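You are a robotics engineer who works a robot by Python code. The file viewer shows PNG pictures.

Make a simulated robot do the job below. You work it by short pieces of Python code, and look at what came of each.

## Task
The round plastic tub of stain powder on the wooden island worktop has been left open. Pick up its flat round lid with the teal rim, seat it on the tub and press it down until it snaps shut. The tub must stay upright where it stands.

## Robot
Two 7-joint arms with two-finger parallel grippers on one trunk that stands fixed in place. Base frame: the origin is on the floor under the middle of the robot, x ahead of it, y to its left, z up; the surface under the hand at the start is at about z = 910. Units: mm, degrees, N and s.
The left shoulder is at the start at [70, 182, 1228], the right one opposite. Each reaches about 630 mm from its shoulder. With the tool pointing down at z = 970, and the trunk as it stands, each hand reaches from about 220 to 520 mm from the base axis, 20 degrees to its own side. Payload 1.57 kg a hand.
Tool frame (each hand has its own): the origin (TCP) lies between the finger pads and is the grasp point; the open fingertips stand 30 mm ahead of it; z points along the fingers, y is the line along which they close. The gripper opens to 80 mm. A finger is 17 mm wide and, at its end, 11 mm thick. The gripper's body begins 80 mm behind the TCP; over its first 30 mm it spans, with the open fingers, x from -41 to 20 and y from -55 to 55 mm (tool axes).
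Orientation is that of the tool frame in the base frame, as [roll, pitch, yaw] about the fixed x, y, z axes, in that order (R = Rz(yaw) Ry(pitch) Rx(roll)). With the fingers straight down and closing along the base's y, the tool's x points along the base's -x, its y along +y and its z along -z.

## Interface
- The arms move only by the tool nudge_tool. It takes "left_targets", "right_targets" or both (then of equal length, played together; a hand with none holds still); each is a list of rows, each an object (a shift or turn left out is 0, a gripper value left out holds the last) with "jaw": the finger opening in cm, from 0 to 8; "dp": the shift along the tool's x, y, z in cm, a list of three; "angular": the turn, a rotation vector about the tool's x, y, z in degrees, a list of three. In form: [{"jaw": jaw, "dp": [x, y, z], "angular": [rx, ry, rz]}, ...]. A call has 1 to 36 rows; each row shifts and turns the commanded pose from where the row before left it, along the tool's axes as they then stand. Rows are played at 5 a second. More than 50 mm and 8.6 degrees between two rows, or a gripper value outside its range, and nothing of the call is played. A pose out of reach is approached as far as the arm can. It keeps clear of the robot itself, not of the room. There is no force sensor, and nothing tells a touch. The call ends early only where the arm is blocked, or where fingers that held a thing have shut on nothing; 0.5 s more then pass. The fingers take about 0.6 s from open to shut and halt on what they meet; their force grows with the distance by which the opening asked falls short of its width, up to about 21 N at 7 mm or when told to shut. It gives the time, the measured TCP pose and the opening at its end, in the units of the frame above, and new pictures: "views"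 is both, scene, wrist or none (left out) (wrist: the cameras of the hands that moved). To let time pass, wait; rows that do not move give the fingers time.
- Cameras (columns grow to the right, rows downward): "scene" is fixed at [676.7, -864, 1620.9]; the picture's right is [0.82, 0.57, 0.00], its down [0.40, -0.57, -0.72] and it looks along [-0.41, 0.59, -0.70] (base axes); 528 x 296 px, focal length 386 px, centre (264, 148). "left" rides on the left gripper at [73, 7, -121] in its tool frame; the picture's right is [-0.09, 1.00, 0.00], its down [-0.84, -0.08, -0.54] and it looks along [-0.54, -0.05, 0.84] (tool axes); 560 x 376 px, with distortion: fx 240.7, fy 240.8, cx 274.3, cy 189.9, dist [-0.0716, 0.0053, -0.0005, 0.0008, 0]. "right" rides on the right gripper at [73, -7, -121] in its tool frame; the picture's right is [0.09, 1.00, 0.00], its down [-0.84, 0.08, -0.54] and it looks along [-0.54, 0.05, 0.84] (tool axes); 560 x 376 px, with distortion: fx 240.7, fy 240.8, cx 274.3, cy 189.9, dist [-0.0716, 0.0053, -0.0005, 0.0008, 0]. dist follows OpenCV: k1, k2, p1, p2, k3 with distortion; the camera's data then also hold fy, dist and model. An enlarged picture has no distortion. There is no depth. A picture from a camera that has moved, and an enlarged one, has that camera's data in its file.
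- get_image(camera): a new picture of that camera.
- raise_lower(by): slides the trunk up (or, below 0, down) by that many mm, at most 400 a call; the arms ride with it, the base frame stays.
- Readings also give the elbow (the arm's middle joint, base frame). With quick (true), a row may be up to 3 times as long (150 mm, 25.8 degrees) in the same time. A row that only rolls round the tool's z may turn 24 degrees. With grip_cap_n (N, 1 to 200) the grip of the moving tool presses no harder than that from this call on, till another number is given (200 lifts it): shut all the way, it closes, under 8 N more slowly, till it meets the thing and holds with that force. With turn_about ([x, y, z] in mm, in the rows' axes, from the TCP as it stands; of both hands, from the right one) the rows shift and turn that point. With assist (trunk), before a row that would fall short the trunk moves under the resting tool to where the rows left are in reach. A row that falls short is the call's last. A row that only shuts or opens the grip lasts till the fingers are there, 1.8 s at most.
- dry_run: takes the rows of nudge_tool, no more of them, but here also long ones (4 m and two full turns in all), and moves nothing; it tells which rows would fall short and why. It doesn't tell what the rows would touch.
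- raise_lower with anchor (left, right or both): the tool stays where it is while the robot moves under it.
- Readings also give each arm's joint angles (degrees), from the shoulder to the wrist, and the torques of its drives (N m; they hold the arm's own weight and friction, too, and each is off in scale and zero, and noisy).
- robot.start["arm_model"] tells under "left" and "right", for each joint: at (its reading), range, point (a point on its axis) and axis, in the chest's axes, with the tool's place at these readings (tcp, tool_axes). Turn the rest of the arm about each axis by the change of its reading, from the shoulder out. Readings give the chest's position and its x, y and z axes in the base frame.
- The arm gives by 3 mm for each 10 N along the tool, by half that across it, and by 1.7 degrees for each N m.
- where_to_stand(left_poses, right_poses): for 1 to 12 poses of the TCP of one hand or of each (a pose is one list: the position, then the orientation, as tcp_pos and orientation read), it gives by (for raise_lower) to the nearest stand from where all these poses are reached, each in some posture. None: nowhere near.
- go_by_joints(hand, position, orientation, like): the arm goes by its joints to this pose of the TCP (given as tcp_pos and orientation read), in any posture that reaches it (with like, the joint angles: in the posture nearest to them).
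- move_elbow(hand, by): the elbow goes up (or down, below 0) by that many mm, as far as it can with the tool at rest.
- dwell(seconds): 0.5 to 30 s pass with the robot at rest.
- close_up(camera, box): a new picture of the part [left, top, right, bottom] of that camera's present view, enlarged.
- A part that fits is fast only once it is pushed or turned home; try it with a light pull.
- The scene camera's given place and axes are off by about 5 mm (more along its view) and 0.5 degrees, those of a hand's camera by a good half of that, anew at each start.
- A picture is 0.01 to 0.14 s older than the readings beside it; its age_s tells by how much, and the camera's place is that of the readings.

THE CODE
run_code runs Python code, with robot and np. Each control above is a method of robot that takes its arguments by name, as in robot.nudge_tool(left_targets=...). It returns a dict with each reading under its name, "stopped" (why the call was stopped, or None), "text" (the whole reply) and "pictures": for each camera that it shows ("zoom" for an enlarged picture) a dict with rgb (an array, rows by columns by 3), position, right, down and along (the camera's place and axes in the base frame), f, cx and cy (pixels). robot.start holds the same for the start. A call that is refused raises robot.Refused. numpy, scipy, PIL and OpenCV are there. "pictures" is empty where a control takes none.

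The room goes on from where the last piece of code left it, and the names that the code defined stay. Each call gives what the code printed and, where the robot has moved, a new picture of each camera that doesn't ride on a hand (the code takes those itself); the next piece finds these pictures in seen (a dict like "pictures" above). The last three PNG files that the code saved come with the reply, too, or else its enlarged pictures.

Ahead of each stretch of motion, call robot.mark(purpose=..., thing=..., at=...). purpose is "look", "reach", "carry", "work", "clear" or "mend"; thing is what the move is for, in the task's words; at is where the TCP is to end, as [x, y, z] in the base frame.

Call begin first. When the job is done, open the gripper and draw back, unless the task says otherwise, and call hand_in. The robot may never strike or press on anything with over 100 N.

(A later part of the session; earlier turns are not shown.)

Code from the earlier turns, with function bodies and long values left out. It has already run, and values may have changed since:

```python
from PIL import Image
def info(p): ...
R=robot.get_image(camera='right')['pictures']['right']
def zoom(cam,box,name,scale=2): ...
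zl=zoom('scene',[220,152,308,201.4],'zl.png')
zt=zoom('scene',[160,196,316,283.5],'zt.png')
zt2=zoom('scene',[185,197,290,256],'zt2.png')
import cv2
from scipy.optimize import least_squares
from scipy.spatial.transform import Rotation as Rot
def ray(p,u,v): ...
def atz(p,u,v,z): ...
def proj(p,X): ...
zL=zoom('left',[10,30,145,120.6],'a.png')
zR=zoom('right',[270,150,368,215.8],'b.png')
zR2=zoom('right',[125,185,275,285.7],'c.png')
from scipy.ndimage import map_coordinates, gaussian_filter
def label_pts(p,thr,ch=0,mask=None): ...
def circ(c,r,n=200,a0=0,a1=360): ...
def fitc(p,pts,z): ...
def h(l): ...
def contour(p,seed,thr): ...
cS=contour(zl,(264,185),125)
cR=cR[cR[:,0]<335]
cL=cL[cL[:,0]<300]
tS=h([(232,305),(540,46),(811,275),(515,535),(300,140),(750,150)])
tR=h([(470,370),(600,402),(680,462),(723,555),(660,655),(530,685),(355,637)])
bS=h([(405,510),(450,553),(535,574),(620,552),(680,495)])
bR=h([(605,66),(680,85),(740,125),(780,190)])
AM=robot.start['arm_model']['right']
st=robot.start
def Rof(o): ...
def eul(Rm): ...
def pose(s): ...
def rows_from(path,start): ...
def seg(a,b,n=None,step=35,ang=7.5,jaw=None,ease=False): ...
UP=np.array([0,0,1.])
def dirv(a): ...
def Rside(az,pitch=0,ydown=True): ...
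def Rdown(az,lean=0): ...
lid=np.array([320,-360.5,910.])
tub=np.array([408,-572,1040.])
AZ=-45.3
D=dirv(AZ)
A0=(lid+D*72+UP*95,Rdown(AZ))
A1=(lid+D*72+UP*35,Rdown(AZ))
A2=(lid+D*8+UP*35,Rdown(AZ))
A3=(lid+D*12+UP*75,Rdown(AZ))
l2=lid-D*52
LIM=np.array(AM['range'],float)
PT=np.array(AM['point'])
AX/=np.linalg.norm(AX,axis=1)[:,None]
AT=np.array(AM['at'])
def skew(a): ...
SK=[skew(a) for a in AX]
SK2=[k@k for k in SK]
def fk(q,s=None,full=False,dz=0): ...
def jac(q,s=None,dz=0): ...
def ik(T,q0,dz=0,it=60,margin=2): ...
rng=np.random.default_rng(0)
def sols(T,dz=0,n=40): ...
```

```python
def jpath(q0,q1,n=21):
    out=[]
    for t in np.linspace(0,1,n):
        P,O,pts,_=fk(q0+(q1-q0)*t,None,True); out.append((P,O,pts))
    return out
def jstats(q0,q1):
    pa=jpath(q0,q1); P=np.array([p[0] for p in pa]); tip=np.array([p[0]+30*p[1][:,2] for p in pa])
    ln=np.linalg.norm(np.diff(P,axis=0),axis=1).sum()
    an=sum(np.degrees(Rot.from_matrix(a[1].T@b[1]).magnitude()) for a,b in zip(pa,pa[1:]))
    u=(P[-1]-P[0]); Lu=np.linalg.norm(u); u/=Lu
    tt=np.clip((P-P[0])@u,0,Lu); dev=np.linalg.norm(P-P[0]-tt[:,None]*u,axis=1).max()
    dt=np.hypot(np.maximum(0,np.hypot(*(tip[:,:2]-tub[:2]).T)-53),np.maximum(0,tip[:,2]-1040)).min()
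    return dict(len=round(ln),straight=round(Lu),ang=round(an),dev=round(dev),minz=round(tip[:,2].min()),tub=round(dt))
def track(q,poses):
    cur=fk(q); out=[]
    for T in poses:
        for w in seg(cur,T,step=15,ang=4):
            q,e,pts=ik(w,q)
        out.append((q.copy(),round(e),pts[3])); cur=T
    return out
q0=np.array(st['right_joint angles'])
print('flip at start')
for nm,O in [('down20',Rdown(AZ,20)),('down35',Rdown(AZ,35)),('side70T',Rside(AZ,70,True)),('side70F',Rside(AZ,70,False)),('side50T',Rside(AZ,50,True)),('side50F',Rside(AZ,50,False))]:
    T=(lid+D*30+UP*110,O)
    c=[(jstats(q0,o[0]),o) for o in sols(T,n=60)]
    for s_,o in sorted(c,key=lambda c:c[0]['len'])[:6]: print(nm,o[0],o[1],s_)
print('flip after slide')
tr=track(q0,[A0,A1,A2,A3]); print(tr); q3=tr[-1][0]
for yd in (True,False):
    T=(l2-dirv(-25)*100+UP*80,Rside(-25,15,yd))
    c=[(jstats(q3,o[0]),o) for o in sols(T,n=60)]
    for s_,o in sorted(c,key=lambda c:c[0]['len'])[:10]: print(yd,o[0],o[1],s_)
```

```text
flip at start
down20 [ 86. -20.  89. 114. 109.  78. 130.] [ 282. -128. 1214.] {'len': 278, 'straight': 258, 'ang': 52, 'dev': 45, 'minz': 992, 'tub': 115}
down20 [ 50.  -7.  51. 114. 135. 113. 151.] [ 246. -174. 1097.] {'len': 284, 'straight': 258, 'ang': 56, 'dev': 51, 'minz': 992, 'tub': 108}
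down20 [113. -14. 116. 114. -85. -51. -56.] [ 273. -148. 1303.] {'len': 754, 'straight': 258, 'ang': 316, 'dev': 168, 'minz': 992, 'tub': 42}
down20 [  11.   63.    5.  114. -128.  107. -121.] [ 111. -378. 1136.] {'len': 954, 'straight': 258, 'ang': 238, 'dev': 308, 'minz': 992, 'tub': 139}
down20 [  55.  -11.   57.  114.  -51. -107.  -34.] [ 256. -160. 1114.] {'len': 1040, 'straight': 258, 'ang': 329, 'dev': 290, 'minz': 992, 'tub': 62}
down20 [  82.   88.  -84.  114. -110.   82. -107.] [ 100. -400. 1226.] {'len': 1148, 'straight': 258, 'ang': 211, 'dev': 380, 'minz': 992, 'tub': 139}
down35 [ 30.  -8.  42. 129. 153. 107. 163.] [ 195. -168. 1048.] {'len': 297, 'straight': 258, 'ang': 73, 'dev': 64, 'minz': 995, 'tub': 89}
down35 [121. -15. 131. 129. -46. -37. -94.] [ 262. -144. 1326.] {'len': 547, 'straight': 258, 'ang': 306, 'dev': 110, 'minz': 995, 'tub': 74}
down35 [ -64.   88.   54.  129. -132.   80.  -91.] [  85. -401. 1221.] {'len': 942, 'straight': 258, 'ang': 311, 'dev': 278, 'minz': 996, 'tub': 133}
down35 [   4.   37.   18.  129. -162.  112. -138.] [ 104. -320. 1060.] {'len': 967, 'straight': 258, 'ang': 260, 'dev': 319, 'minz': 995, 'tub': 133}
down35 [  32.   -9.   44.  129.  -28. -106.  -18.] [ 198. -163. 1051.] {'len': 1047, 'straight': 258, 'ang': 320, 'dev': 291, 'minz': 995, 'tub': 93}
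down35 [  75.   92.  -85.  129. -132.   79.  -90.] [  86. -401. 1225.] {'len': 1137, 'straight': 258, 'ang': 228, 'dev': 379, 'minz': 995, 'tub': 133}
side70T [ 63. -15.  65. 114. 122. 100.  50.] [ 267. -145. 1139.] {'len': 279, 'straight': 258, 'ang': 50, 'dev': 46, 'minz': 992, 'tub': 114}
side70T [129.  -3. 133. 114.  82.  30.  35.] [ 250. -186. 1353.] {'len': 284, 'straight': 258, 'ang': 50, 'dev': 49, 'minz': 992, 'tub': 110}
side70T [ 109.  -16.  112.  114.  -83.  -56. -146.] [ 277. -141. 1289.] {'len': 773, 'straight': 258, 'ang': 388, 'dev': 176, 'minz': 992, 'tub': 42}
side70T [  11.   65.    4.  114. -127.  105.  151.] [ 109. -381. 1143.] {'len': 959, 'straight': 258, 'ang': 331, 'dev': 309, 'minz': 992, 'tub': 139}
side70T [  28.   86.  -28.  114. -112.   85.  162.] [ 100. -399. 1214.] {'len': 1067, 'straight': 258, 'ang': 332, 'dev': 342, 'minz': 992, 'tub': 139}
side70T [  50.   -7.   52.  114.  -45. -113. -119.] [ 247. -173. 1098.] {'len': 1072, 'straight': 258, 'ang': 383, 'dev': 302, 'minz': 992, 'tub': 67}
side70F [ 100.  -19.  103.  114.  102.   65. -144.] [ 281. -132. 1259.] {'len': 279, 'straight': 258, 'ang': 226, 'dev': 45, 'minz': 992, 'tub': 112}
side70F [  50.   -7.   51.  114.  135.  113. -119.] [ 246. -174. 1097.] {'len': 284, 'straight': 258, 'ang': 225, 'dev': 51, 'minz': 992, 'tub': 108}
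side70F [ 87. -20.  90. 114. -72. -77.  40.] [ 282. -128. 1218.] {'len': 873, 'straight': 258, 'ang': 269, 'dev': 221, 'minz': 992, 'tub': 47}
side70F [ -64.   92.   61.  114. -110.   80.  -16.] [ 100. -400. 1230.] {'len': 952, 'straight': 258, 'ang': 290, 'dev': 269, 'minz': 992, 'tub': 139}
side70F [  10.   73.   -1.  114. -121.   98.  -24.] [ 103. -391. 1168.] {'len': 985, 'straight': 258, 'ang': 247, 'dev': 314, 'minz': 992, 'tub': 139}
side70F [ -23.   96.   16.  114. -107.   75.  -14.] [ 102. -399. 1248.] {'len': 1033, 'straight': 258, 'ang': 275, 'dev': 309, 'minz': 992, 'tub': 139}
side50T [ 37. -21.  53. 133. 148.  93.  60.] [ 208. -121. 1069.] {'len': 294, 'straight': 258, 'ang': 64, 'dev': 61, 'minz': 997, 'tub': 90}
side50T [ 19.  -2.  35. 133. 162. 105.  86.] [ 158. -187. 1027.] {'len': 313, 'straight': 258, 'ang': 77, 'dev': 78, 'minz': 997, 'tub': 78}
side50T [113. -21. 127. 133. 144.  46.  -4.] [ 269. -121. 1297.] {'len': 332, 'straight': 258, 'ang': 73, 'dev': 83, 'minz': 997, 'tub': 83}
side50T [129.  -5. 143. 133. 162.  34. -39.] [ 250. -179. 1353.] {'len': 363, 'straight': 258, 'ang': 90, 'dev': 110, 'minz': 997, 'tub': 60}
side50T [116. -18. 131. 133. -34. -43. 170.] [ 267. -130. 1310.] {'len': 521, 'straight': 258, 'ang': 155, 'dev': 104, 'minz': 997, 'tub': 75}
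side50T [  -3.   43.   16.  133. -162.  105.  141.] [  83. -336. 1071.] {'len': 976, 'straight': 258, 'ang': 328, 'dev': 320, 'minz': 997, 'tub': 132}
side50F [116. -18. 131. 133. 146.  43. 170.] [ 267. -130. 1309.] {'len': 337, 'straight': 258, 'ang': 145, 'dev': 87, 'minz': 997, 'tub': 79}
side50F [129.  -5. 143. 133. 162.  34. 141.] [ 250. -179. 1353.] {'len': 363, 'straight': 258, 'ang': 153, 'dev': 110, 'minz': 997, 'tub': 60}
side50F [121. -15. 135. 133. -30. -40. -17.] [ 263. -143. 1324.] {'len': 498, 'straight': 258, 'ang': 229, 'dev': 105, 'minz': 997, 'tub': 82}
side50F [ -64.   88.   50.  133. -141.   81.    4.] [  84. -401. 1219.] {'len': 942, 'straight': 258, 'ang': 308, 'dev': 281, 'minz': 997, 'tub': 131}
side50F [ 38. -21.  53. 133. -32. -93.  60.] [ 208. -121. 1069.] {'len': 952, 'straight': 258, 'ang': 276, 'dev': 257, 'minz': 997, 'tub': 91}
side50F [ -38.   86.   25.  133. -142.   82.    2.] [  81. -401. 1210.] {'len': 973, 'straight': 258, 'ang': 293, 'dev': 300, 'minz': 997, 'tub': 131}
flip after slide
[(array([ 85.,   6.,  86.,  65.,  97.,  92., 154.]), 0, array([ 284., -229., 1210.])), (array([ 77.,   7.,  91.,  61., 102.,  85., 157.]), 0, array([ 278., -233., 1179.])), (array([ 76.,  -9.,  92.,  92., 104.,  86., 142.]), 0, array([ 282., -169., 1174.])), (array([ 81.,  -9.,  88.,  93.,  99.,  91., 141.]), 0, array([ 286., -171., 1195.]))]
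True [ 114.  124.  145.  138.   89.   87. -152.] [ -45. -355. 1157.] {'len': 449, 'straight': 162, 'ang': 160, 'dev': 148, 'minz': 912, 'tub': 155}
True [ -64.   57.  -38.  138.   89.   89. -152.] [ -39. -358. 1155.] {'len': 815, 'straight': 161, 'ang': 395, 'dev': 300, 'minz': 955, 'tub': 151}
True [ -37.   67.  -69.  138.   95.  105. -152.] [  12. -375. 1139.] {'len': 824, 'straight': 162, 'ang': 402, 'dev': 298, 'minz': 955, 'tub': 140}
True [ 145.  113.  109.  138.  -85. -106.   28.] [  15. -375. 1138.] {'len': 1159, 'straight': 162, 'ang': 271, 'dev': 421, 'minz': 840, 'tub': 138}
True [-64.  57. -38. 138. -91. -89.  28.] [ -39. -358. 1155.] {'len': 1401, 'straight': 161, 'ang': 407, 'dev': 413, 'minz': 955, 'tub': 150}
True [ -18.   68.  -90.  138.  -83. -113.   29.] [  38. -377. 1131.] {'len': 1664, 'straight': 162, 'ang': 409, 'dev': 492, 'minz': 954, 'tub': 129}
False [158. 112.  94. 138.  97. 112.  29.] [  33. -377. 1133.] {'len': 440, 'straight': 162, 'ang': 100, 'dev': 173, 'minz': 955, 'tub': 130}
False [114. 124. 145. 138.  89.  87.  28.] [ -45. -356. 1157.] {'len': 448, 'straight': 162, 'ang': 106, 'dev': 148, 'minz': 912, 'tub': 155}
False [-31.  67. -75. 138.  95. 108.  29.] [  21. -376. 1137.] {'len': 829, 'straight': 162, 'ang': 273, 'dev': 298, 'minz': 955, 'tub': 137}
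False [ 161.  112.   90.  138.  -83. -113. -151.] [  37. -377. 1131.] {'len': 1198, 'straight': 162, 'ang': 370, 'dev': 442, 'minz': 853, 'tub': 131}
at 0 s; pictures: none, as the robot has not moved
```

```python
import time
t0=time.time()
def tipP(p,O): return (np.array(p,float)-30*O[:,2],O)
for yd in (True,False):
  for az in (-5,-25,-45):
   for azm in (0,-20):
    d=dirv(az)
    O=Rside(-40,60,yd)
    B0=tipP(lid+D*72+UP*60,O);B1=tipP(lid+D*72+UP*10,O);B2=tipP(lid+D*10+UP*10,O);B3=tipP(lid+D*10+UP*35,O)
    M=tipP(l2-dirv(azm)*30+UP*40,Rside(azm,40,yd))
    M2=tipP(l2-d*85+UP*30,Rside((az+azm)/2,20,yd))
    G0=(l2-d*110+UP*6,Rside(az,0,yd)); G1=(l2-d*73+UP*6,Rside(az,0,yd)); G2=(l2-d*73+UP*160+D*80,Rside(az,0,yd))
    T0=(tub-D*73+UP*40,Rside(-45,5,yd)); T1=(tub-D*73+UP*22,Rside(-45,10,yd)); P=(tub-D*18+UP*35,Rside(-48,55,yd))
    r=robot.dry_run(right_targets=rows_from([B0,B1,B2,B3,M,M2,G0,G1,G2,T0,T1,P],pose(st)))
    print(yd,az,azm,r['text'][:170],round(time.time()-t0))
```

```text
True -5 0 right hand would fall short: row 5, 6, 12 (row 5: joint 4 at its end (1 is at the shoulder); short by 58.0 mm and 28.0 degrees; another posture of the arm reaches the las 1
True -5 -20 right hand would fall short: row 5, 6, 7, 8, 9, 10, 12 (row 5: joint 4 at its end (1 is at the shoulder); short by 70.0 mm and 20.0 degrees; another posture of the arm re 2
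True -25 0 right hand would fall short: row 5, 6, 7, 8, 9, 10, 12 (row 5: joint 4 at its end (1 is at the shoulder); short by 58.0 mm and 28.0 degrees; another posture of the arm re 2
True -25 -20 right hand would fall short: row 5, 6, 7, 8, 9, 10, 11, 12 (row 5: joint 4 at its end (1 is at the shoulder); short by 70.0 mm and 20.0 degrees; another posture of the ar 3
True -45 0 right hand would fall short: row 5, 6, 7, 8, 9, 10, 12 (row 5: joint 4 at its end (1 is at the shoulder); short by 58.0 mm and 28.0 degrees; another posture of the arm re 4
True -45 -20 right hand would fall short: row 5, 6, 7, 8, 9, 10, 11, 12 (row 5: joint 4 at its end (1 is at the shoulder); short by 70.0 mm and 20.0 degrees; another posture of the ar 5
False -5 0 right hand would fall short: row 5, 6, 7, 8, 9, 12 (row 5: joint 4 at its end (1 is at the shoulder); short by 59.0 mm and 28.0 degrees; another posture of the arm reache 7
False -5 -20 right hand would fall short: row 5, 6, 7, 8, 9, 10, 12 (row 5: joint 4 at its end (1 is at the shoulder); short by 71.0 mm and 20.0 degrees; another posture of the arm re 8
False -25 0 right hand would fall short: row 5, 6, 7, 8, 9, 10, 12 (row 5: joint 4 at its end (1 is at the shoulder); short by 59.0 mm and 28.0 degrees; another posture of the arm re 10
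False -25 -20 right hand would fall short: row 5, 6, 7, 8, 9, 10, 11, 12 (row 5: joint 4 at its end (1 is at the shoulder); short by 71.0 mm and 20.0 degrees; another posture of the ar 11
False -45 0 right hand would fall short: row 5, 6, 7, 8, 9, 10, 12 (row 5: joint 4 at its end (1 is at the shoulder); short by 59.0 mm and 28.0 degrees; another posture of the arm re 12
False -45 -20 right hand would fall short: row 5, 6, 7, 8, 9, 10, 11, 12 (row 5: joint 4 at its end (1 is at the shoulder); short by 71.0 mm and 20.0 degrees; another posture of the ar 13
at 0 s; pictures: scene
```

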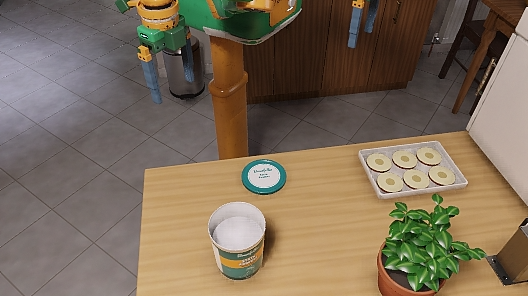

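```python
def wr(T): return T[0]-210*T[1][:,2]
SH=np.array([70,-182,1228.])
for yd in (True,False):
  for az in (-5,-20,-35):
   for azm in (10,25):
    d=dirv(az)
    O=Rside(-40,75,yd)
    B0=tipP(lid+D*72+UP*60,O);B1=tipP(lid+D*72+UP*10,O);B2=tipP(lid+D*10+UP*10,O);B3=tipP(lid+D*10+UP*30,O)
    M0=tipP(l2+UP*32,Rside(azm/2,62,yd))
    M=tipP(l2-dirv(azm)*30+UP*28,Rside(azm,42,yd))
    M2=tipP(l2-d*75+UP*15,Rside((az+azm)/2,20,yd))
    G0=(l2-d*110+UP*6,Rside(az,0,yd)); G1=(l2-d*73+UP*6,Rside(az,0,yd)); G2=(l2-d*73+UP*150+D*100,Rside(az,0,yd))
    T0=(tub-D*73+UP*40,Rside(-45,5,yd)); T1=(tub-D*73+UP*22,Rside(-45,10,yd)); P=(tub-D*18+UP*35,Rside(-48,55,yd))
    pa=[B0,B1,B2,B3,M0,M,M2,G0,G1,G2,T0,T1,P]
    r=robot.dry_run(right_targets=rows_from(pa,pose(st)))
    print(yd,az,azm,np.array([np.linalg.norm(wr(T)-SH) for T in pa]),r['text'][:170])
```

```text
True -5 10 [317. 325. 266. 261. 197. 220. 278. 348. 340. 252. 269. 271. 378.] right hand would fall short: row 13 (row 13: joint 1, 5 at its end (1 is at the shoulder); short by 52.0 mm and 42.0 degrees; another posture of the arm reaches the last 
True -5 25 [317. 325. 266. 261. 209. 265. 293. 348. 340. 252. 269. 271. 378.] right hand would fall short: row 13 (row 13: joint 1, 5 at its end (1 is at the shoulder); short by 52.0 mm and 42.0 degrees; another posture of the arm reaches the last 
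True -20 10 [317. 325. 266. 261. 197. 220. 254. 326. 320. 205. 269. 271. 378.] right hand would fall short: row 13 (row 13: joint 1, 5 at its end (1 is at the shoulder); short by 52.0 mm and 42.0 degrees; another posture of the arm reaches the last 
True -20 25 [317. 325. 266. 261. 209. 265. 267. 326. 320. 205. 269. 271. 378.] right hand would fall short: row 13 (row 13: joint 1, 5 at its end (1 is at the shoulder); short by 52.0 mm and 42.0 degrees; another posture of the arm reaches the last 
True -35 10 [317. 325. 266. 261. 197. 220. 236. 319. 313. 183. 269. 271. 378.] right hand would fall short: row 13 (row 13: joint 1, 5 at its end (1 is at the shoulder); short by 52.0 mm and 42.0 degrees; another posture of the arm reaches the last 
True -35 25 [317. 325. 266. 261. 209. 265. 246. 319. 313. 183. 269. 271. 378.] right hand would fall short: row 13 (row 13: joint 1, 5 at its end (1 is at the shoulder); short by 52.0 mm and 42.0 degrees; another posture of the arm reaches the last 
False -5 10 [317. 325. 266. 261. 197. 220. 278. 348. 340. 252. 269. 271. 378.] right hand would fall short: row 1, 2, 3, 4, 5, 13 (row 1: joint 7 at its end (1 is at the shoulder); short by 75.0 mm and 35.0 degrees; another posture of the arm reache
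False -5 25 [317. 325. 266. 261. 209. 265. 293. 348. 340. 252. 269. 271. 378.] right hand would fall short: row 1, 2, 3, 4, 5, 13 (row 1: joint 7 at its end (1 is at the shoulder); short by 75.0 mm and 35.0 degrees; another posture of the arm reache
False -20 10 [317. 325. 266. 261. 197. 220. 254. 326. 320. 205. 269. 271. 378.] right hand would fall short: row 1, 2, 3, 4, 5, 13 (row 1: joint 7 at its end (1 is at the shoulder); short by 75.0 mm and 35.0 degrees; another posture of the arm reache
False -20 25 [317. 325. 266. 261. 209. 265. 267. 326. 320. 205. 269. 271. 378.] right hand would fall short: row 1, 2, 3, 4, 5, 13 (row 1: joint 7 at its end (1 is at the shoulder); short by 75.0 mm and 35.0 degrees; another posture of the arm reache
False -35 10 [317. 325. 266. 261. 197. 220. 236. 319. 313. 183. 269. 271. 378.] right hand would fall short: row 1, 2, 3, 4, 5, 13 (row 1: joint 7 at its end (1 is at the shoulder); short by 75.0 mm and 35.0 degrees; another posture of the arm reache
False -35 25 [317. 325. 266. 261. 209. 265. 246. 319. 313. 183. 269. 271. 378.] right hand would fall short: row 1, 2, 3, 4, 5, 13 (row 1: joint 7 at its end (1 is at the shoulder); short by 75.0 mm and 35.0 degrees; another posture of the arm reache
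at 0 s; pictures: scene
```

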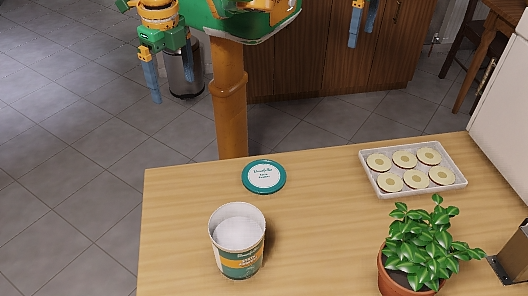

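```python
np.set_printoptions(precision=2,suppress=True,linewidth=150)
zf=zoom('right',[130,130,420,324.7],'f.png')
print(proj(zf,[pose(st)[0]+pose(st)[1]@np.array(p) for p in [(8.5,40,30),(8.5,-40,30),(-8.5,40,30),(-8.5,-40,30),(8.5,51,30),(8.5,-51,30)]])*2)
l2=lid-D*57
for nm,O in [('cam near',Rdown(AZ,5)),('cam far',Rdown(AZ,5)@np.diag([-1,-1,1]))]:
  for az,azT,g2 in [(-20,-45,100),(-20,-20,100),(-35,-35,100),(-35,-60,100),(-45,-70,60),(-45,-45,160)]:
    azm=15; d=dirv(az)
    B0=tipP(lid+D*72+UP*60,O);B1=tipP(lid+D*72+UP*5,O);B2=tipP(lid+D*3+UP*5,O);B3=tipP(lid+D*6+UP*30,O)
    M0=tipP(l2+UP*40,Rside(azm/2,62,True))
    M=tipP(l2-dirv(azm)*30+UP*40,Rside(azm,42,True))
    M2=tipP(l2-d*75+UP*25,Rside((az+azm)/2,20,True))
    G0=(l2-d*110+UP*6,Rside(az,0,True)); G1=(l2-d*70+UP*6,Rside(az,0,True)); G2=(l2-d*73+UP*160+dirv(-62)*g2,Rside((az+azT)/2,0,True))
    dT=dirv(azT)
    T0=(tub-dT*73+UP*40,Rside(azT,5,True)); T1=(tub-dT*73+UP*22,Rside(azT,10,True)); P=(tub-D*18+UP*35,Rside(-48,55,True))
    pa=[B0,B1,B2,B3,M0,M,M2,G0,G1,G2,T0,T1,P]
    r=robot.dry_run(right_targets=rows_from(pa,pose(st)))
    print(nm,az,azT,r['text'][:170])
```

```text
{'position': array([  86.4, -459.8, 1309. ]), 'right': array([-0.09,  1.  ,  0.  ]), 'down': array([0.84, 0.08, 0.54]), 'along': array([ 0.54,  0.05, -0.84]), 'f': 440.8, 'cx': 279.1, 'cy': 113.9, 'age_s': 0.02, 'rgb': (375, 560, 3)}
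[[775.56 102.08]
 [348.85  66.72]
 [756.63 180.04]
 [352.3  148.3 ]
 [832.71 106.81]
 [288.6   61.73]]
cam near -20 -45 right hand would fall short: row 13 (row 13: joint 1, 5 at its end (1 is at the shoulder); short by 53.0 mm and 42.0 degrees; another posture of the arm reaches the last 
cam near -20 -20 every row is in reach
cam near -35 -35 right hand would fall short: row 13 (row 13: joint 3, 5 at its end (1 is at the shoulder); short by 7.0 mm and 5.0 degrees; another posture of the arm reaches the last po
cam near -35 -60 right hand would fall short: row 10, 11, 12, 13 (row 10: joint 4, 6 at its end (1 is at the shoulder); short by 7.0 mm and 0.0 degrees; another posture of the arm reaches
cam near -45 -70 right hand would fall short: row 8, 9, 10, 11, 12, 13 (row 8: joint 2, 6 at its end (1 is at the shoulder); short by 7.0 mm and 7.0 degrees; another posture of the arm re
cam near -45 -45 right hand would fall short: row 8, 9, 13 (row 8: joint 2, 6 at its end (1 is at the shoulder); short by 7.0 mm and 7.0 degrees; another posture of the arm reaches the la
cam far -20 -45 right hand would fall short: row 13 (row 13: joint 1, 5 at its end (1 is at the shoulder); short by 52.0 mm and 42.0 degrees; another posture of the arm reaches the last 
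cam far -20 -20 every row is in reach
cam far -35 -35 right hand would fall short: row 13 (row 13: joint 3, 5 at its end (1 is at the shoulder); short by 6.0 mm and 5.0 degrees; another posture of the arm reaches the last po
cam far -35 -60 right hand would fall short: row 10, 11, 12, 13 (row 10: joint 4, 6 at its end (1 is at the shoulder); short by 10.0 mm and 1.0 degrees; another posture of the arm reache
cam far -45 -70 right hand would fall short: row 8, 9, 10, 11, 12, 13 (row 8: joint 2, 6 at its end (1 is at the shoulder); short by 7.0 mm and 7.0 degrees; another posture of the arm re
cam far -45 -45 right hand would fall short: row 8, 9, 13 (row 8: joint 2, 6 at its end (1 is at the shoulder); short by 7.0 mm and 7.0 degrees; another posture of the arm reaches the la
at 0 s; pictures: scene, f.png
```

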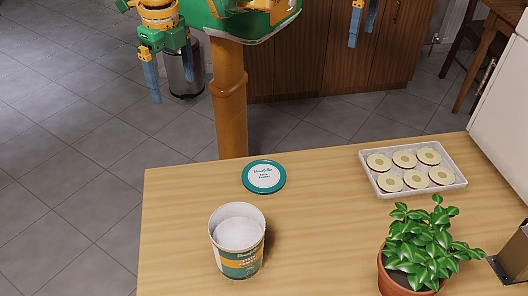

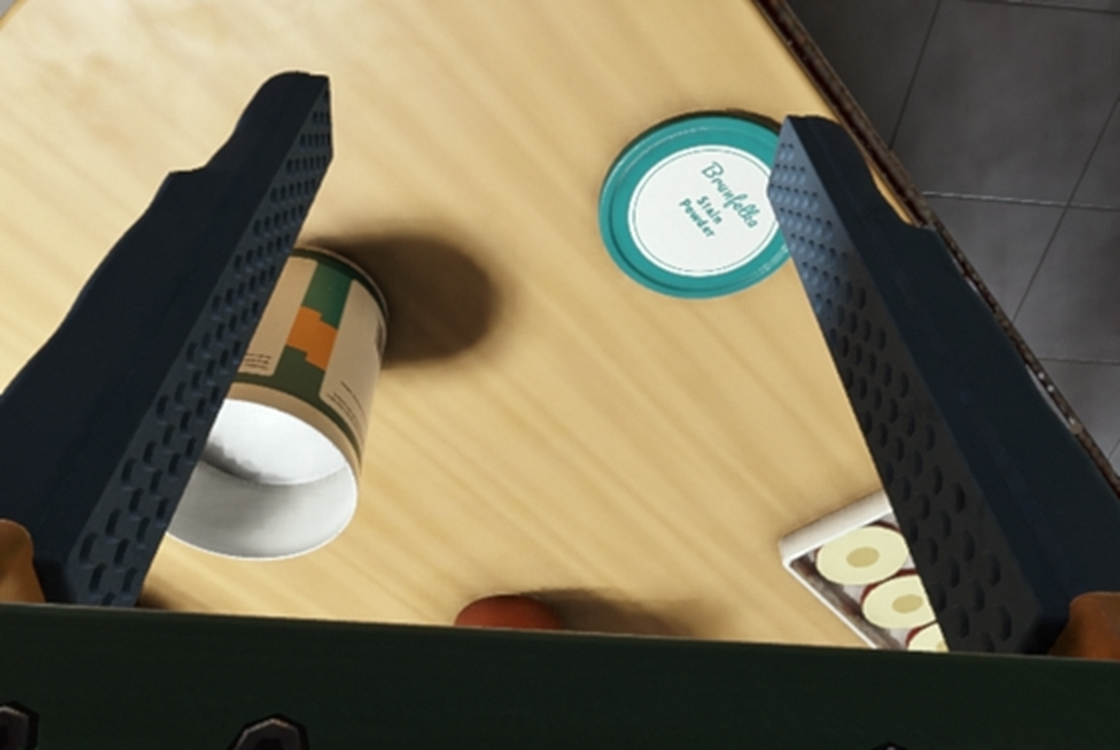

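```python
cur=st; cmd=pose(st); LOG=[]
def show(p,name,scale=2):
    im=Image.fromarray(p['rgb']); im.resize((im.width*scale,im.height*scale),Image.LANCZOS).save(name)
def go(path,views='wrist',**kw):
    global cur,cmd
    rows=rows_from(path,cmd)
    cur=robot.nudge_tool(right_targets=rows,views=views,**kw)
    cmd=(np.array(path[-1][0],float),path[-1][1]); LOG.append(cur)
    p,O=pose(cur)
    print('stopped',cur['stopped'],'pos',p,'err',p-cmd[0],'rot err',Rot.from_matrix(O@cmd[1].T).as_rotvec(degrees=True),'w',cur['right_width'])
    print('q',cur['right_joint angles'],'tau',cur['right_joint torques'],'elbow',cur['right_elbow'],'chest',cur['chest position'])
    return cur
OS=Rdown(AZ,5)
B0=tipP(lid+D*68+UP*55,OS)
path=seg(cmd,B0,n=10,jaw=5.0,ease=True)
path=[(p+UP*25*np.sin(np.pi*(i+1)/10),O,j) for i,(p,O,j) in enumerate(path)]
print(robot.dry_run(right_targets=rows_from(path,cmd))['text'])
robot.mark(purpose='reach',thing='lid',at=tipP(lid+D*68+UP*4,OS)[0].tolist())
r=go(path); W1=r['pictures']['right']; s1=r; show(W1,'w.png')
```

```text
every row is in reach
stopped None pos [ 366.5 -408.6  995.6] err [ 0.51 -1.62  0.71] rot err [ 0.21 -0.07 -0.28] w 49.9
q [88.0, -1.1, 92.9, 80.0, 94.5, 82.7, 146.3] tau [6.09, -0.46, -3.71, 0.24, 0.1, -0.08, 0.0] elbow [288.7, -199.8, 1219.3] chest [3.9, -1.6, 1227.2]
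at 3 s; pictures: scene, w.png
```

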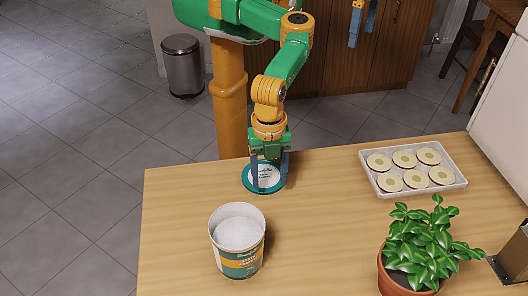

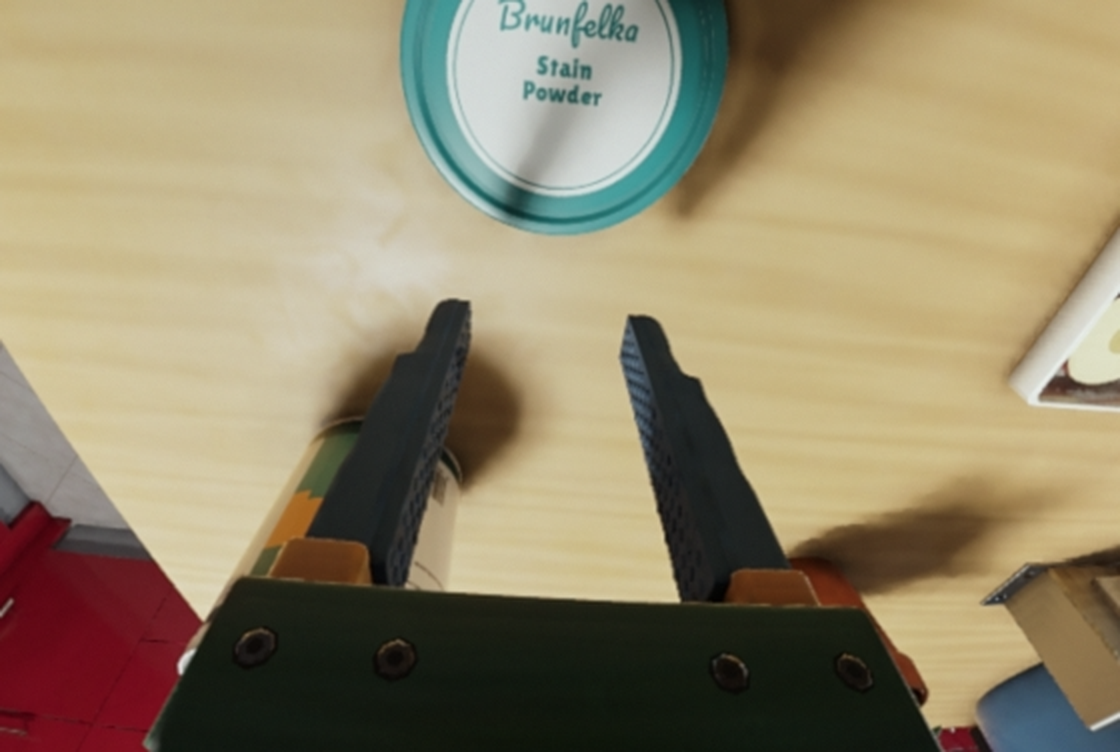

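```python
zW=zoom('right',[190,0,375,124],'a.png')
zS1=zoom('scene',[220,150,308,199.4],'b.png')
zW2=zoom('right',[195,135,355,242],'c.png')
cW=contour(zW,(200,200),110); cW=cW[(cW[:,1]>10)]
for z in [914,917,920,923]:
    print(z,fitc(zW,cW,z),fitc(zR,cR,z),fitc(zl,cS,z))
p,O=pose(cur)
tips=np.array([p+O@np.array(q) for q in [(8.5,26.5,30),(8.5,-26.5,30),(-8.5,26.5,30),(-8.5,-26.5,30)]])
print(proj(zS1,tips)*2, proj(zW2,tips)*2)
```

```text
{'position': array([ 301.4, -354.7, 1111.2]), 'right': array([ 0.65,  0.76, -0.  ]), 'down': array([ 0.6 , -0.51,  0.61]), 'along': array([ 0.46, -0.4 , -0.79]), 'f': 667.8, 'cx': 255.9, 'cy': 559.0, 'age_s': 0.045, 'rgb': (375, 560, 3)}
{'position': array([ 676.7, -864. , 1620.9]), 'right': array([0.82, 0.57, 0.  ]), 'down': array([ 0.4 , -0.57, -0.72]), 'along': array([-0.41,  0.59, -0.7 ]), 'f': 2310.7, 'cx': 264.0, 'cy': -12.0, 'age_s': 0.044, 'rgb': (296, 528, 3)}
{'position': array([ 301.4, -354.7, 1111.2]), 'right': array([ 0.65,  0.76, -0.  ]), 'down': array([ 0.6 , -0.51,  0.61]), 'along': array([ 0.46, -0.4 , -0.79]), 'f': 832.7, 'cx': 277.8, 'cy': 192.5, 'age_s': 0.045, 'rgb': (375, 560, 3)}
914 (array([ 317.5 , -363.04,   41.63]), np.float64(3.071174144452602)) (array([ 323.65, -359.86,   40.24]), np.float64(0.10707705508975218)) (array([ 314.66, -348.04,   39.46]), np.float64(0.13772395368708806))
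917 (array([ 317.26, -362.91,   41.  ]), np.float64(3.0237543517028476)) (array([ 321.85, -360.62,   39.94]), np.float64(0.10626374126930321)) (array([ 316.2 , -350.23,   39.29]), np.float64(0.13713930497833493))
920 (array([ 317.01, -362.79,   40.36]), np.float64(2.976334105887497)) (array([ 320.05, -361.38,   39.63]), np.float64(0.10545042951091717)) (array([ 317.74, -352.42,   39.13]), np.float64(0.13655465893215932))
923 (array([ 316.77, -362.66,   39.73]), np.float64(2.9289135395838954)) (array([ 318.25, -362.14,   39.33]), np.float64(0.10463711978738872)) (array([ 319.27, -354.61,   38.96]), np.float64(0.13597001524999822))
[[705.05 401.04]
 [423.14 437.31]
 [722.78 465.49]
 [436.64 502.78]] [[845.95 130.3 ]
 [309.57  83.94]
 [815.67 279.65]
 [307.53 238.06]]
at 3 s; pictures: a.png, b.png, c.png
```

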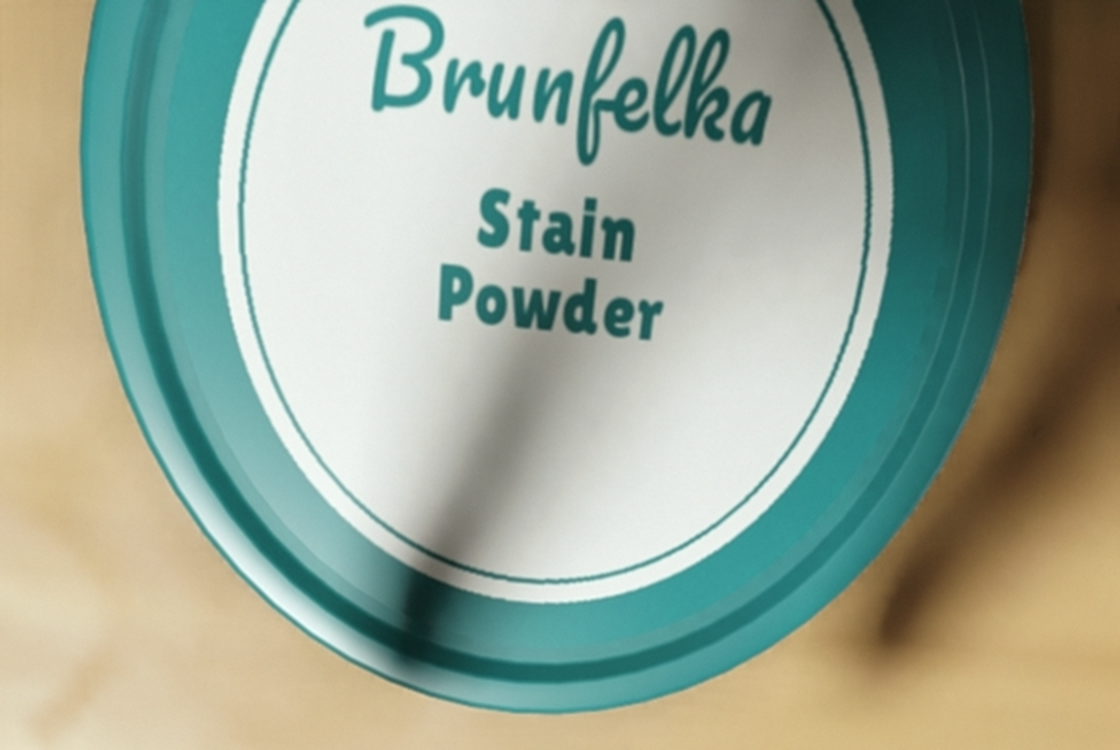

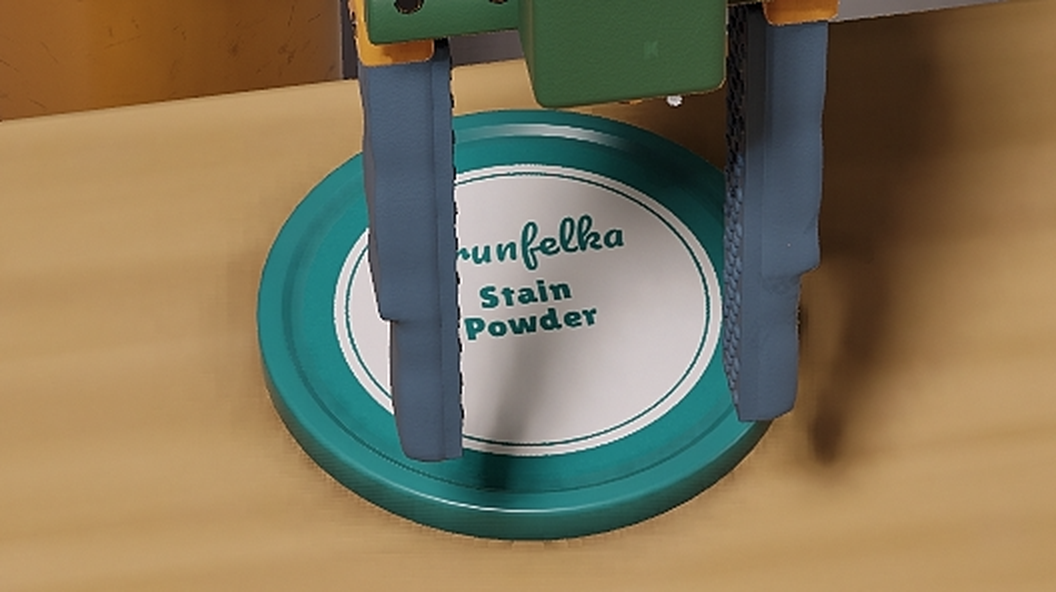

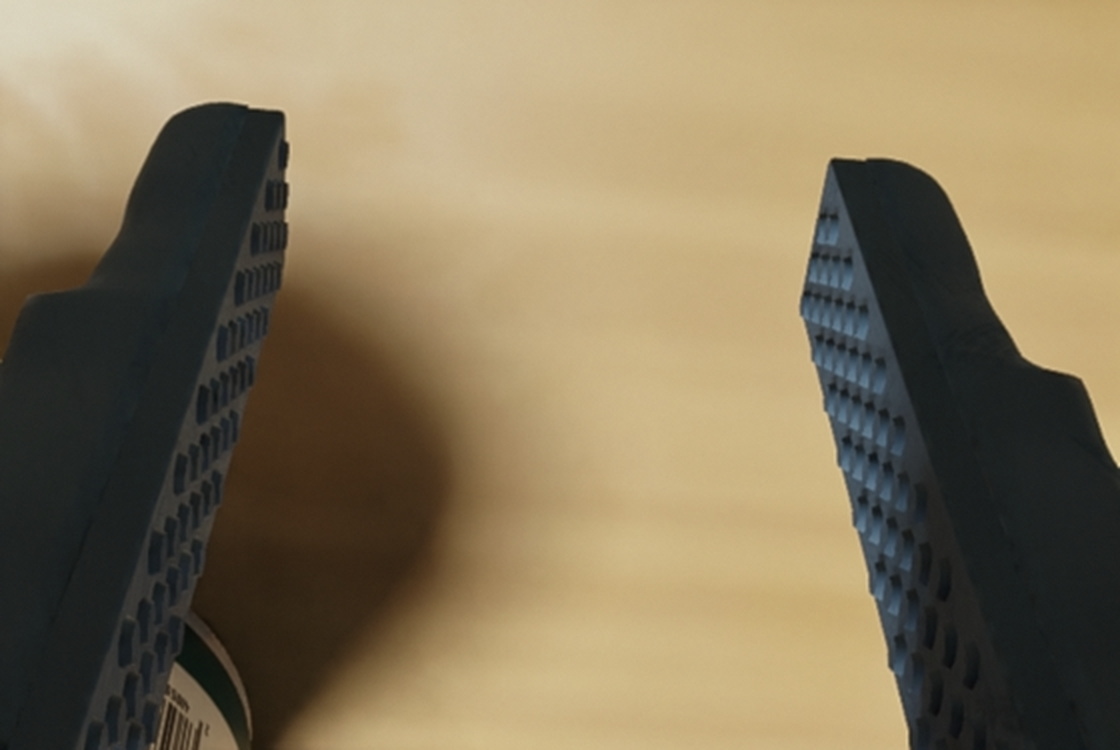

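```python
def snap(p,uv,w=4,chan=lambda im:im[:,:,0],sign=0,minc=6):
    im=gaussian_filter(chan(p['rgb'].astype(float)),0.7); H,Wd=im.shape
    t=np.gradient(uv,axis=0); n=np.c_[t[:,1],-t[:,0]]; n/=np.linalg.norm(n,axis=1)[:,None]
    n*=np.sign(np.sum(n*(uv-uv.mean(0))))
    s=np.arange(-w,w+.01,.2); out=[]
    for a,b in zip(uv,n):
        if not(w+1<a[0]<Wd-w-2 and w+1<a[1]<H-w-2): continue
        q=a+s[:,None]*b; v=map_coordinates(im,[q[:,1]-.5,q[:,0]-.5],order=3); g=np.gradient(v,s)
        g=np.abs(g) if sign==0 else g*sign
        i=g.argmax()
        if g[i]>minc and 0<i<len(s)-1: out.append(q[i])
    return np.array(out)
def edge(p,c,r,w=5,n=70,keep=None,**k):
    for ww in (w,2.5):
        e=snap(p,proj(p,circ(c,r,n)),ww,**k)
        if keep: e=e[keep(e)]
        q,sd=fitc(p,e,c[2]); c=[q[0],q[1],c[2]]; r=q[2]
    print(q,round(sd,2),len(e)); return e
blue=lambda im:im[:,:,2]
eW=edge(zW,[317.5,-362,920],40,sign=-1); eR=edge(zR,[320,-361.4,920],39.6,sign=-1,keep=lambda e:e[:,0]<335); eS=edge(zl,[317.7,-352.4,920],39.1,sign=-1)
uS=edge(zt2,[406.8,-564.4,1040],52.3,w=6,chan=blue,sign=-1,keep=lambda e:e[:,1]<165); uR=edge(zR2,[407.4,-573.4,1040],52.6,chan=blue,sign=-1,keep=lambda e:e[:,0]>240-(e[:,1]-185)*0.44)
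oW=edge(zW,[317.5,-362,920],55,w=8,chan=lambda im:im[:,:,0]-im[:,:,1],sign=1)
O0=pose(st)[1]; p0_=pose(st)[0]; p1_,O1=pose(s1)
def adj(p,x):
    A=np.array([p['right'],p['down'],p['along']]).T; B=A@Rot.from_rotvec(np.radians(x[3:6])).as_matrix()
    q=dict(p); q['position']=p['position']+A@x[:3]; q['right'],q['down'],q['along']=B.T; return q
def rays(p,e):
    e=np.array(e,float); return p['along']+((e[:,0]-p['cx'])/p['f'])[:,None]*p['right']+((e[:,1]-p['cy'])/p['f'])[:,None]*p['down']
def cres(p,e,c,r,nrm=UP):
    d=rays(p,e); P=p['position']+d*(((np.array(c)-p['position'])@nrm)/(d@nrm))[:,None]; return np.linalg.norm(P-c,axis=1)-r
def tipres(p,ps,w,g,obs,idx,zt_=30):
    T=np.array([(8.5,w/2+g,zt_),(8.5,-w/2-g,zt_),(-8.5,w/2+g,zt_),(-8.5,-w/2-g,zt_)])[idx]; X=ps[0]+T@ps[1].T
    dist=(X-p['position'])@p['along']; return ((proj(p,X)-np.array(obs)/2)*dist[:,None]/p['f']).ravel()
def res(x):
    xs,xr=x[:6],x[6:12]; c,rl,t,rt,g=x[12:15],x[15],x[16:19],x[19],x[20]; tz,rb=x[21:23]
    o=[xs/[4,4,7,.4,.4,.4],xr/[2,2,3.5,.25,.25,.25]]
    for p,e,xx,cc,rr,sg in [(zW,eW,xr,c,rl,.3),(zR,eR,xr,c,rl,.3),(zl,eS,xs,c,rl,.3),(zt2,uS,xs,t,rt,.3),(zR2,uR,xr,t,rt,.3),(zt,bS,xs,[t[0],t[1],tz],rb,.7),(zR2,bR,xr,[t[0],t[1],tz],rb,.7)]:
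        o.append(cres(adj(p,xx),e,cc,rr)/sg/np.sqrt(len(e))*2)
    o.append(tipres(adj(zf,xr),(p0_,O0),80.1,g,[(787,116),(329,76),(768,195),(333,160)],[0,1,2,3])/1.0)
    o.append(tipres(adj(zW2,xr),(p1_,O1),49.9,g,[(831,158),(285,111),(800,310),(284,265)],[0,1,2,3])/1.0)
    o.append(tipres(adj(zS1,xs),(p1_,O1),49.9,g,[(740,421),(461,458)],[2,3])/0.7)
    return np.concatenate(o)
x0=np.r_[np.zeros(12),318,-362,920,39.6,408,-573,1040,52.5,1.5,910,48.5]
f=least_squares(res,x0); X=f.x; sd=np.sqrt(np.diag(np.linalg.inv(f.jac.T@f.jac)))
print(X,sd,f.cost,f.fun[-20:],sep='\n')
XS,XR=X[:6],X[6:12]
print(atz(adj(zl,XS),264,517/2,911)[:2]-X[12:14])
for u,v in h([(822,0),(900,105),(1120,400)]): print('zR',atz(adj(zR,XR),u,v,911)@D)
for u,v in h([(0,97),(340,57),(800,2)]): print('zl',atz(adj(zl,XS),u,v,911)@D)
print(X[12:15]@D)
```

```text
[ 317.03 -362.42   40.29] 0.03 49
[ 320.07 -361.37   39.8 ] 0.04 52
[ 317.76 -352.39   39.35] 0.08 70
[ 407.03 -564.42   51.46] 0.09 39
[ 407.62 -573.69   52.62] 0.11 42
[ 316.9  -362.5    56.18] 0.05 45
[  -2.84    2.41  -11.39   -0.29   -0.1     0.07    1.88   -3.11    5.45    0.     -0.16    0.1   318.55 -361.63  916.96   39.54  406.61 -572.78
 1034.66   52.45    1.31  911.74   46.94]
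[2.49 2.44 3.27 0.16 0.17 0.27 0.43 0.49 1.1  0.09 0.08 0.15 0.47 0.51 0.69 0.17 0.74 0.52 0.7  0.25 0.34 1.86 0.87]
10.585504811664475
[-0.84 -0.18 -0.57  0.44 -1.01 -0.04 -0.4   0.39  0.69 -0.45  0.29 -0.35  0.8  -0.37  0.36  0.01  0.77  0.33  0.65  0.22]
[ 32.36 -46.06]
zR 401.6533855622495
zR 401.42644765644053
zR 400.61746096518425
zl 404.67938560010225
zl 405.1645736807318
zl 405.567511809913
481.111502741657
at 3 s; pictures: none, as the robot has not moved
```

```python
lid=np.array([318.5,-361.6,910.]); tub=np.array([406.6,-572.8,1035.])
Ba=tipP(lid+D*68+UP*22,OS); B1=tipP(lid+D*67+UP*6,OS); Bb=tipP(lid+D*63+UP*4,OS); B2=tipP(lid+D*1.5+UP*4,OS)
path=seg(cmd,Ba,n=2)+[B1,Bb]+seg(Bb,B2,n=7,ease=True)
robot.mark(purpose='work',thing='lid',at=B2[0].tolist())
r=go(path); W2=r['pictures']['right']; s2=r; show(W2,'w.png')
zS2=zoom('scene',[205,130,315,191.7],'b.png')
```

```text
stopped None pos [ 316.9 -360.5  945.6] err [-0.82  0.31  1.71] rot err [-0.21  0.07 -0.12] w 49.9
q [82.3, -15.1, 100.2, 105.1, 104.3, 76.6, 133.1] tau [5.42, 0.0, -3.63, 0.54, 0.06, -0.03, 0.02] elbow [283.9, -148.7, 1193.4] chest [3.7, -1.1, 1227.2]
{'position': array([ 676.7, -864. , 1620.9]), 'right': array([0.82, 0.57, 0.  ]), 'down': array([ 0.4 , -0.57, -0.72]), 'along': array([-0.41,  0.59, -0.7 ]), 'f': 1850.0, 'cx': 283.2, 'cy': 86.4, 'age_s': 0.104, 'rgb': (296, 528, 3)}
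at 6 s; pictures: scene, w.png, b.png
```

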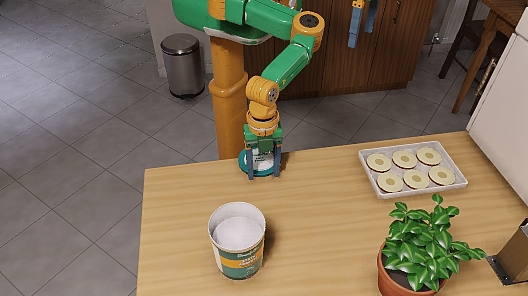

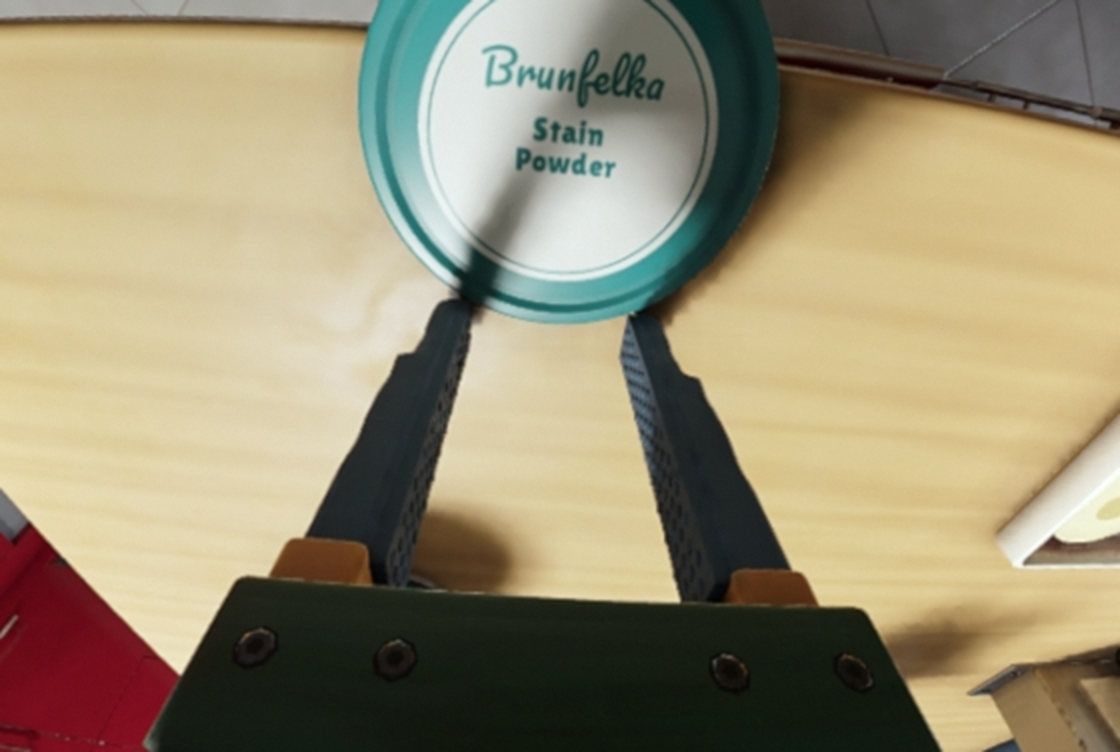

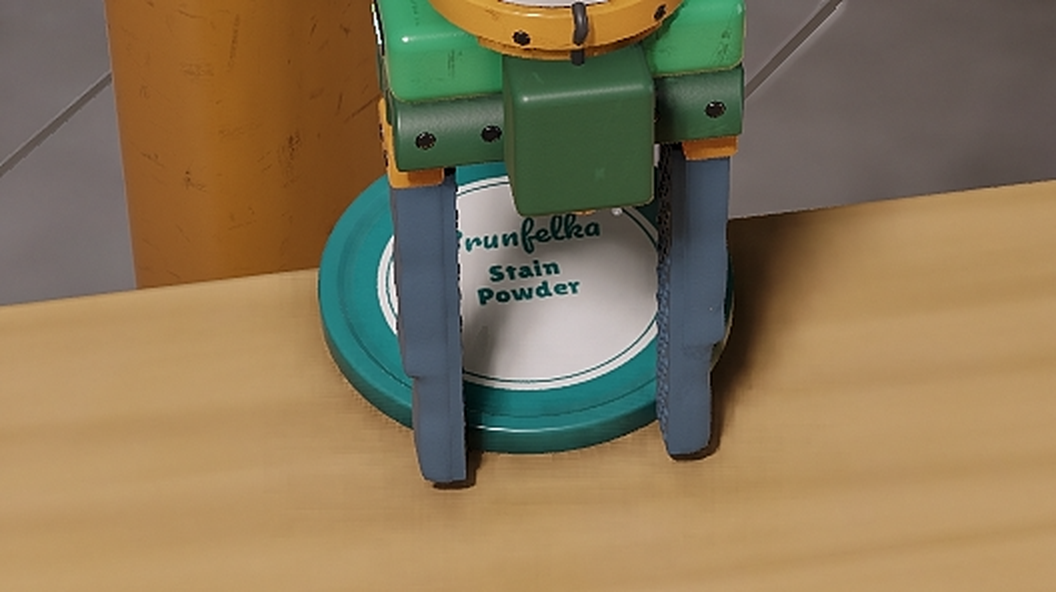

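```python
zW3=zoom('right',[160,0,410,168],'a.png')
zS3=zoom('scene',[238,165,292,195.3],'b.png')
e3=edge(adj(zW3,XR),lid-D*56+UP*7,39.5,w=8,sign=-1)
for z in (915,917,919,921): print(z,fitc(adj(zW3,XR),e3,z),fitc(zW3,e3,z+3))
e4=edge(adj(zS2,XS),lid-D*56+UP*7,39.5,w=4,sign=-1,keep=lambda e:((e[:,0]>236)&(e[:,0]<325)&(e[:,1]>150))|(e[:,0]<196))
for u,v in h([(100,22),(330,28),(800,70),(1000,103)]): print('edge',atz(adj(W2,XR),u,v,910)@D)
p1_,O1=pose(s1); tipc=p1_+O1@np.array([0,31,30]); print(tipc,atz(adj(zS1,XS),825/2,450/2,911))
p2_,O2=pose(s2); tipc2=p2_+O2@np.array([-8.5,-26.3,30]); print(tipc2,proj(adj(zS3,XS),tipc2)*2)
```

```text
{'position': array([ 252.2, -305.6, 1060.9]), 'right': array([ 0.64,  0.77, -0.01]), 'down': array([ 0.61, -0.5 ,  0.61]), 'along': array([ 0.46, -0.4 , -0.79]), 'f': 496.5, 'cx': 256.0, 'cy': 420.5, 'age_s': 0.038, 'rgb': (375, 560, 3)}
{'position': array([ 676.7, -864. , 1620.9]), 'right': array([0.82, 0.57, 0.  ]), 'down': array([ 0.4 , -0.57, -0.72]), 'along': array([-0.41,  0.59, -0.7 ]), 'f': 3767.2, 'cx': 254.2, 'cy': -166.1, 'age_s': 0.104, 'rgb': (296, 528, 3)}
[ 277.33 -320.45   39.51] 0.03 58
915 (array([ 277.67, -320.67,   40.09]), np.float64(0.032149814376122174)) (array([ 276.55, -321.64,   41.02]), np.float64(0.03380240486637224))
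917 (array([ 277.33, -320.45,   39.51]), np.float64(0.03168942038714679)) (array([ 276.21, -321.41,   40.44]), np.float64(0.033329305223428404))
919 (array([ 276.99, -320.22,   38.94]), np.float64(0.03122902668035535)) (array([ 275.87, -321.19,   39.87]), np.float64(0.0328562061094899))
921 (array([ 276.65, -319.99,   38.37]), np.float64(0.030768633239961457)) (array([ 275.53, -320.96,   39.3 ]), np.float64(0.032383107504970136))
[ 277.87 -321.97   39.73] 0.09 24
edge 400.3380186889229
edge 400.38923894376467
edge 398.7733341835156
edge 397.96833133820235
[ 390.51 -388.66  965.82] [ 386.34 -354.68  911.  ]
[ 305.91 -386.96  916.57] [[307.63 289.33]]
at 6 s; pictures: a.png, b.png
```

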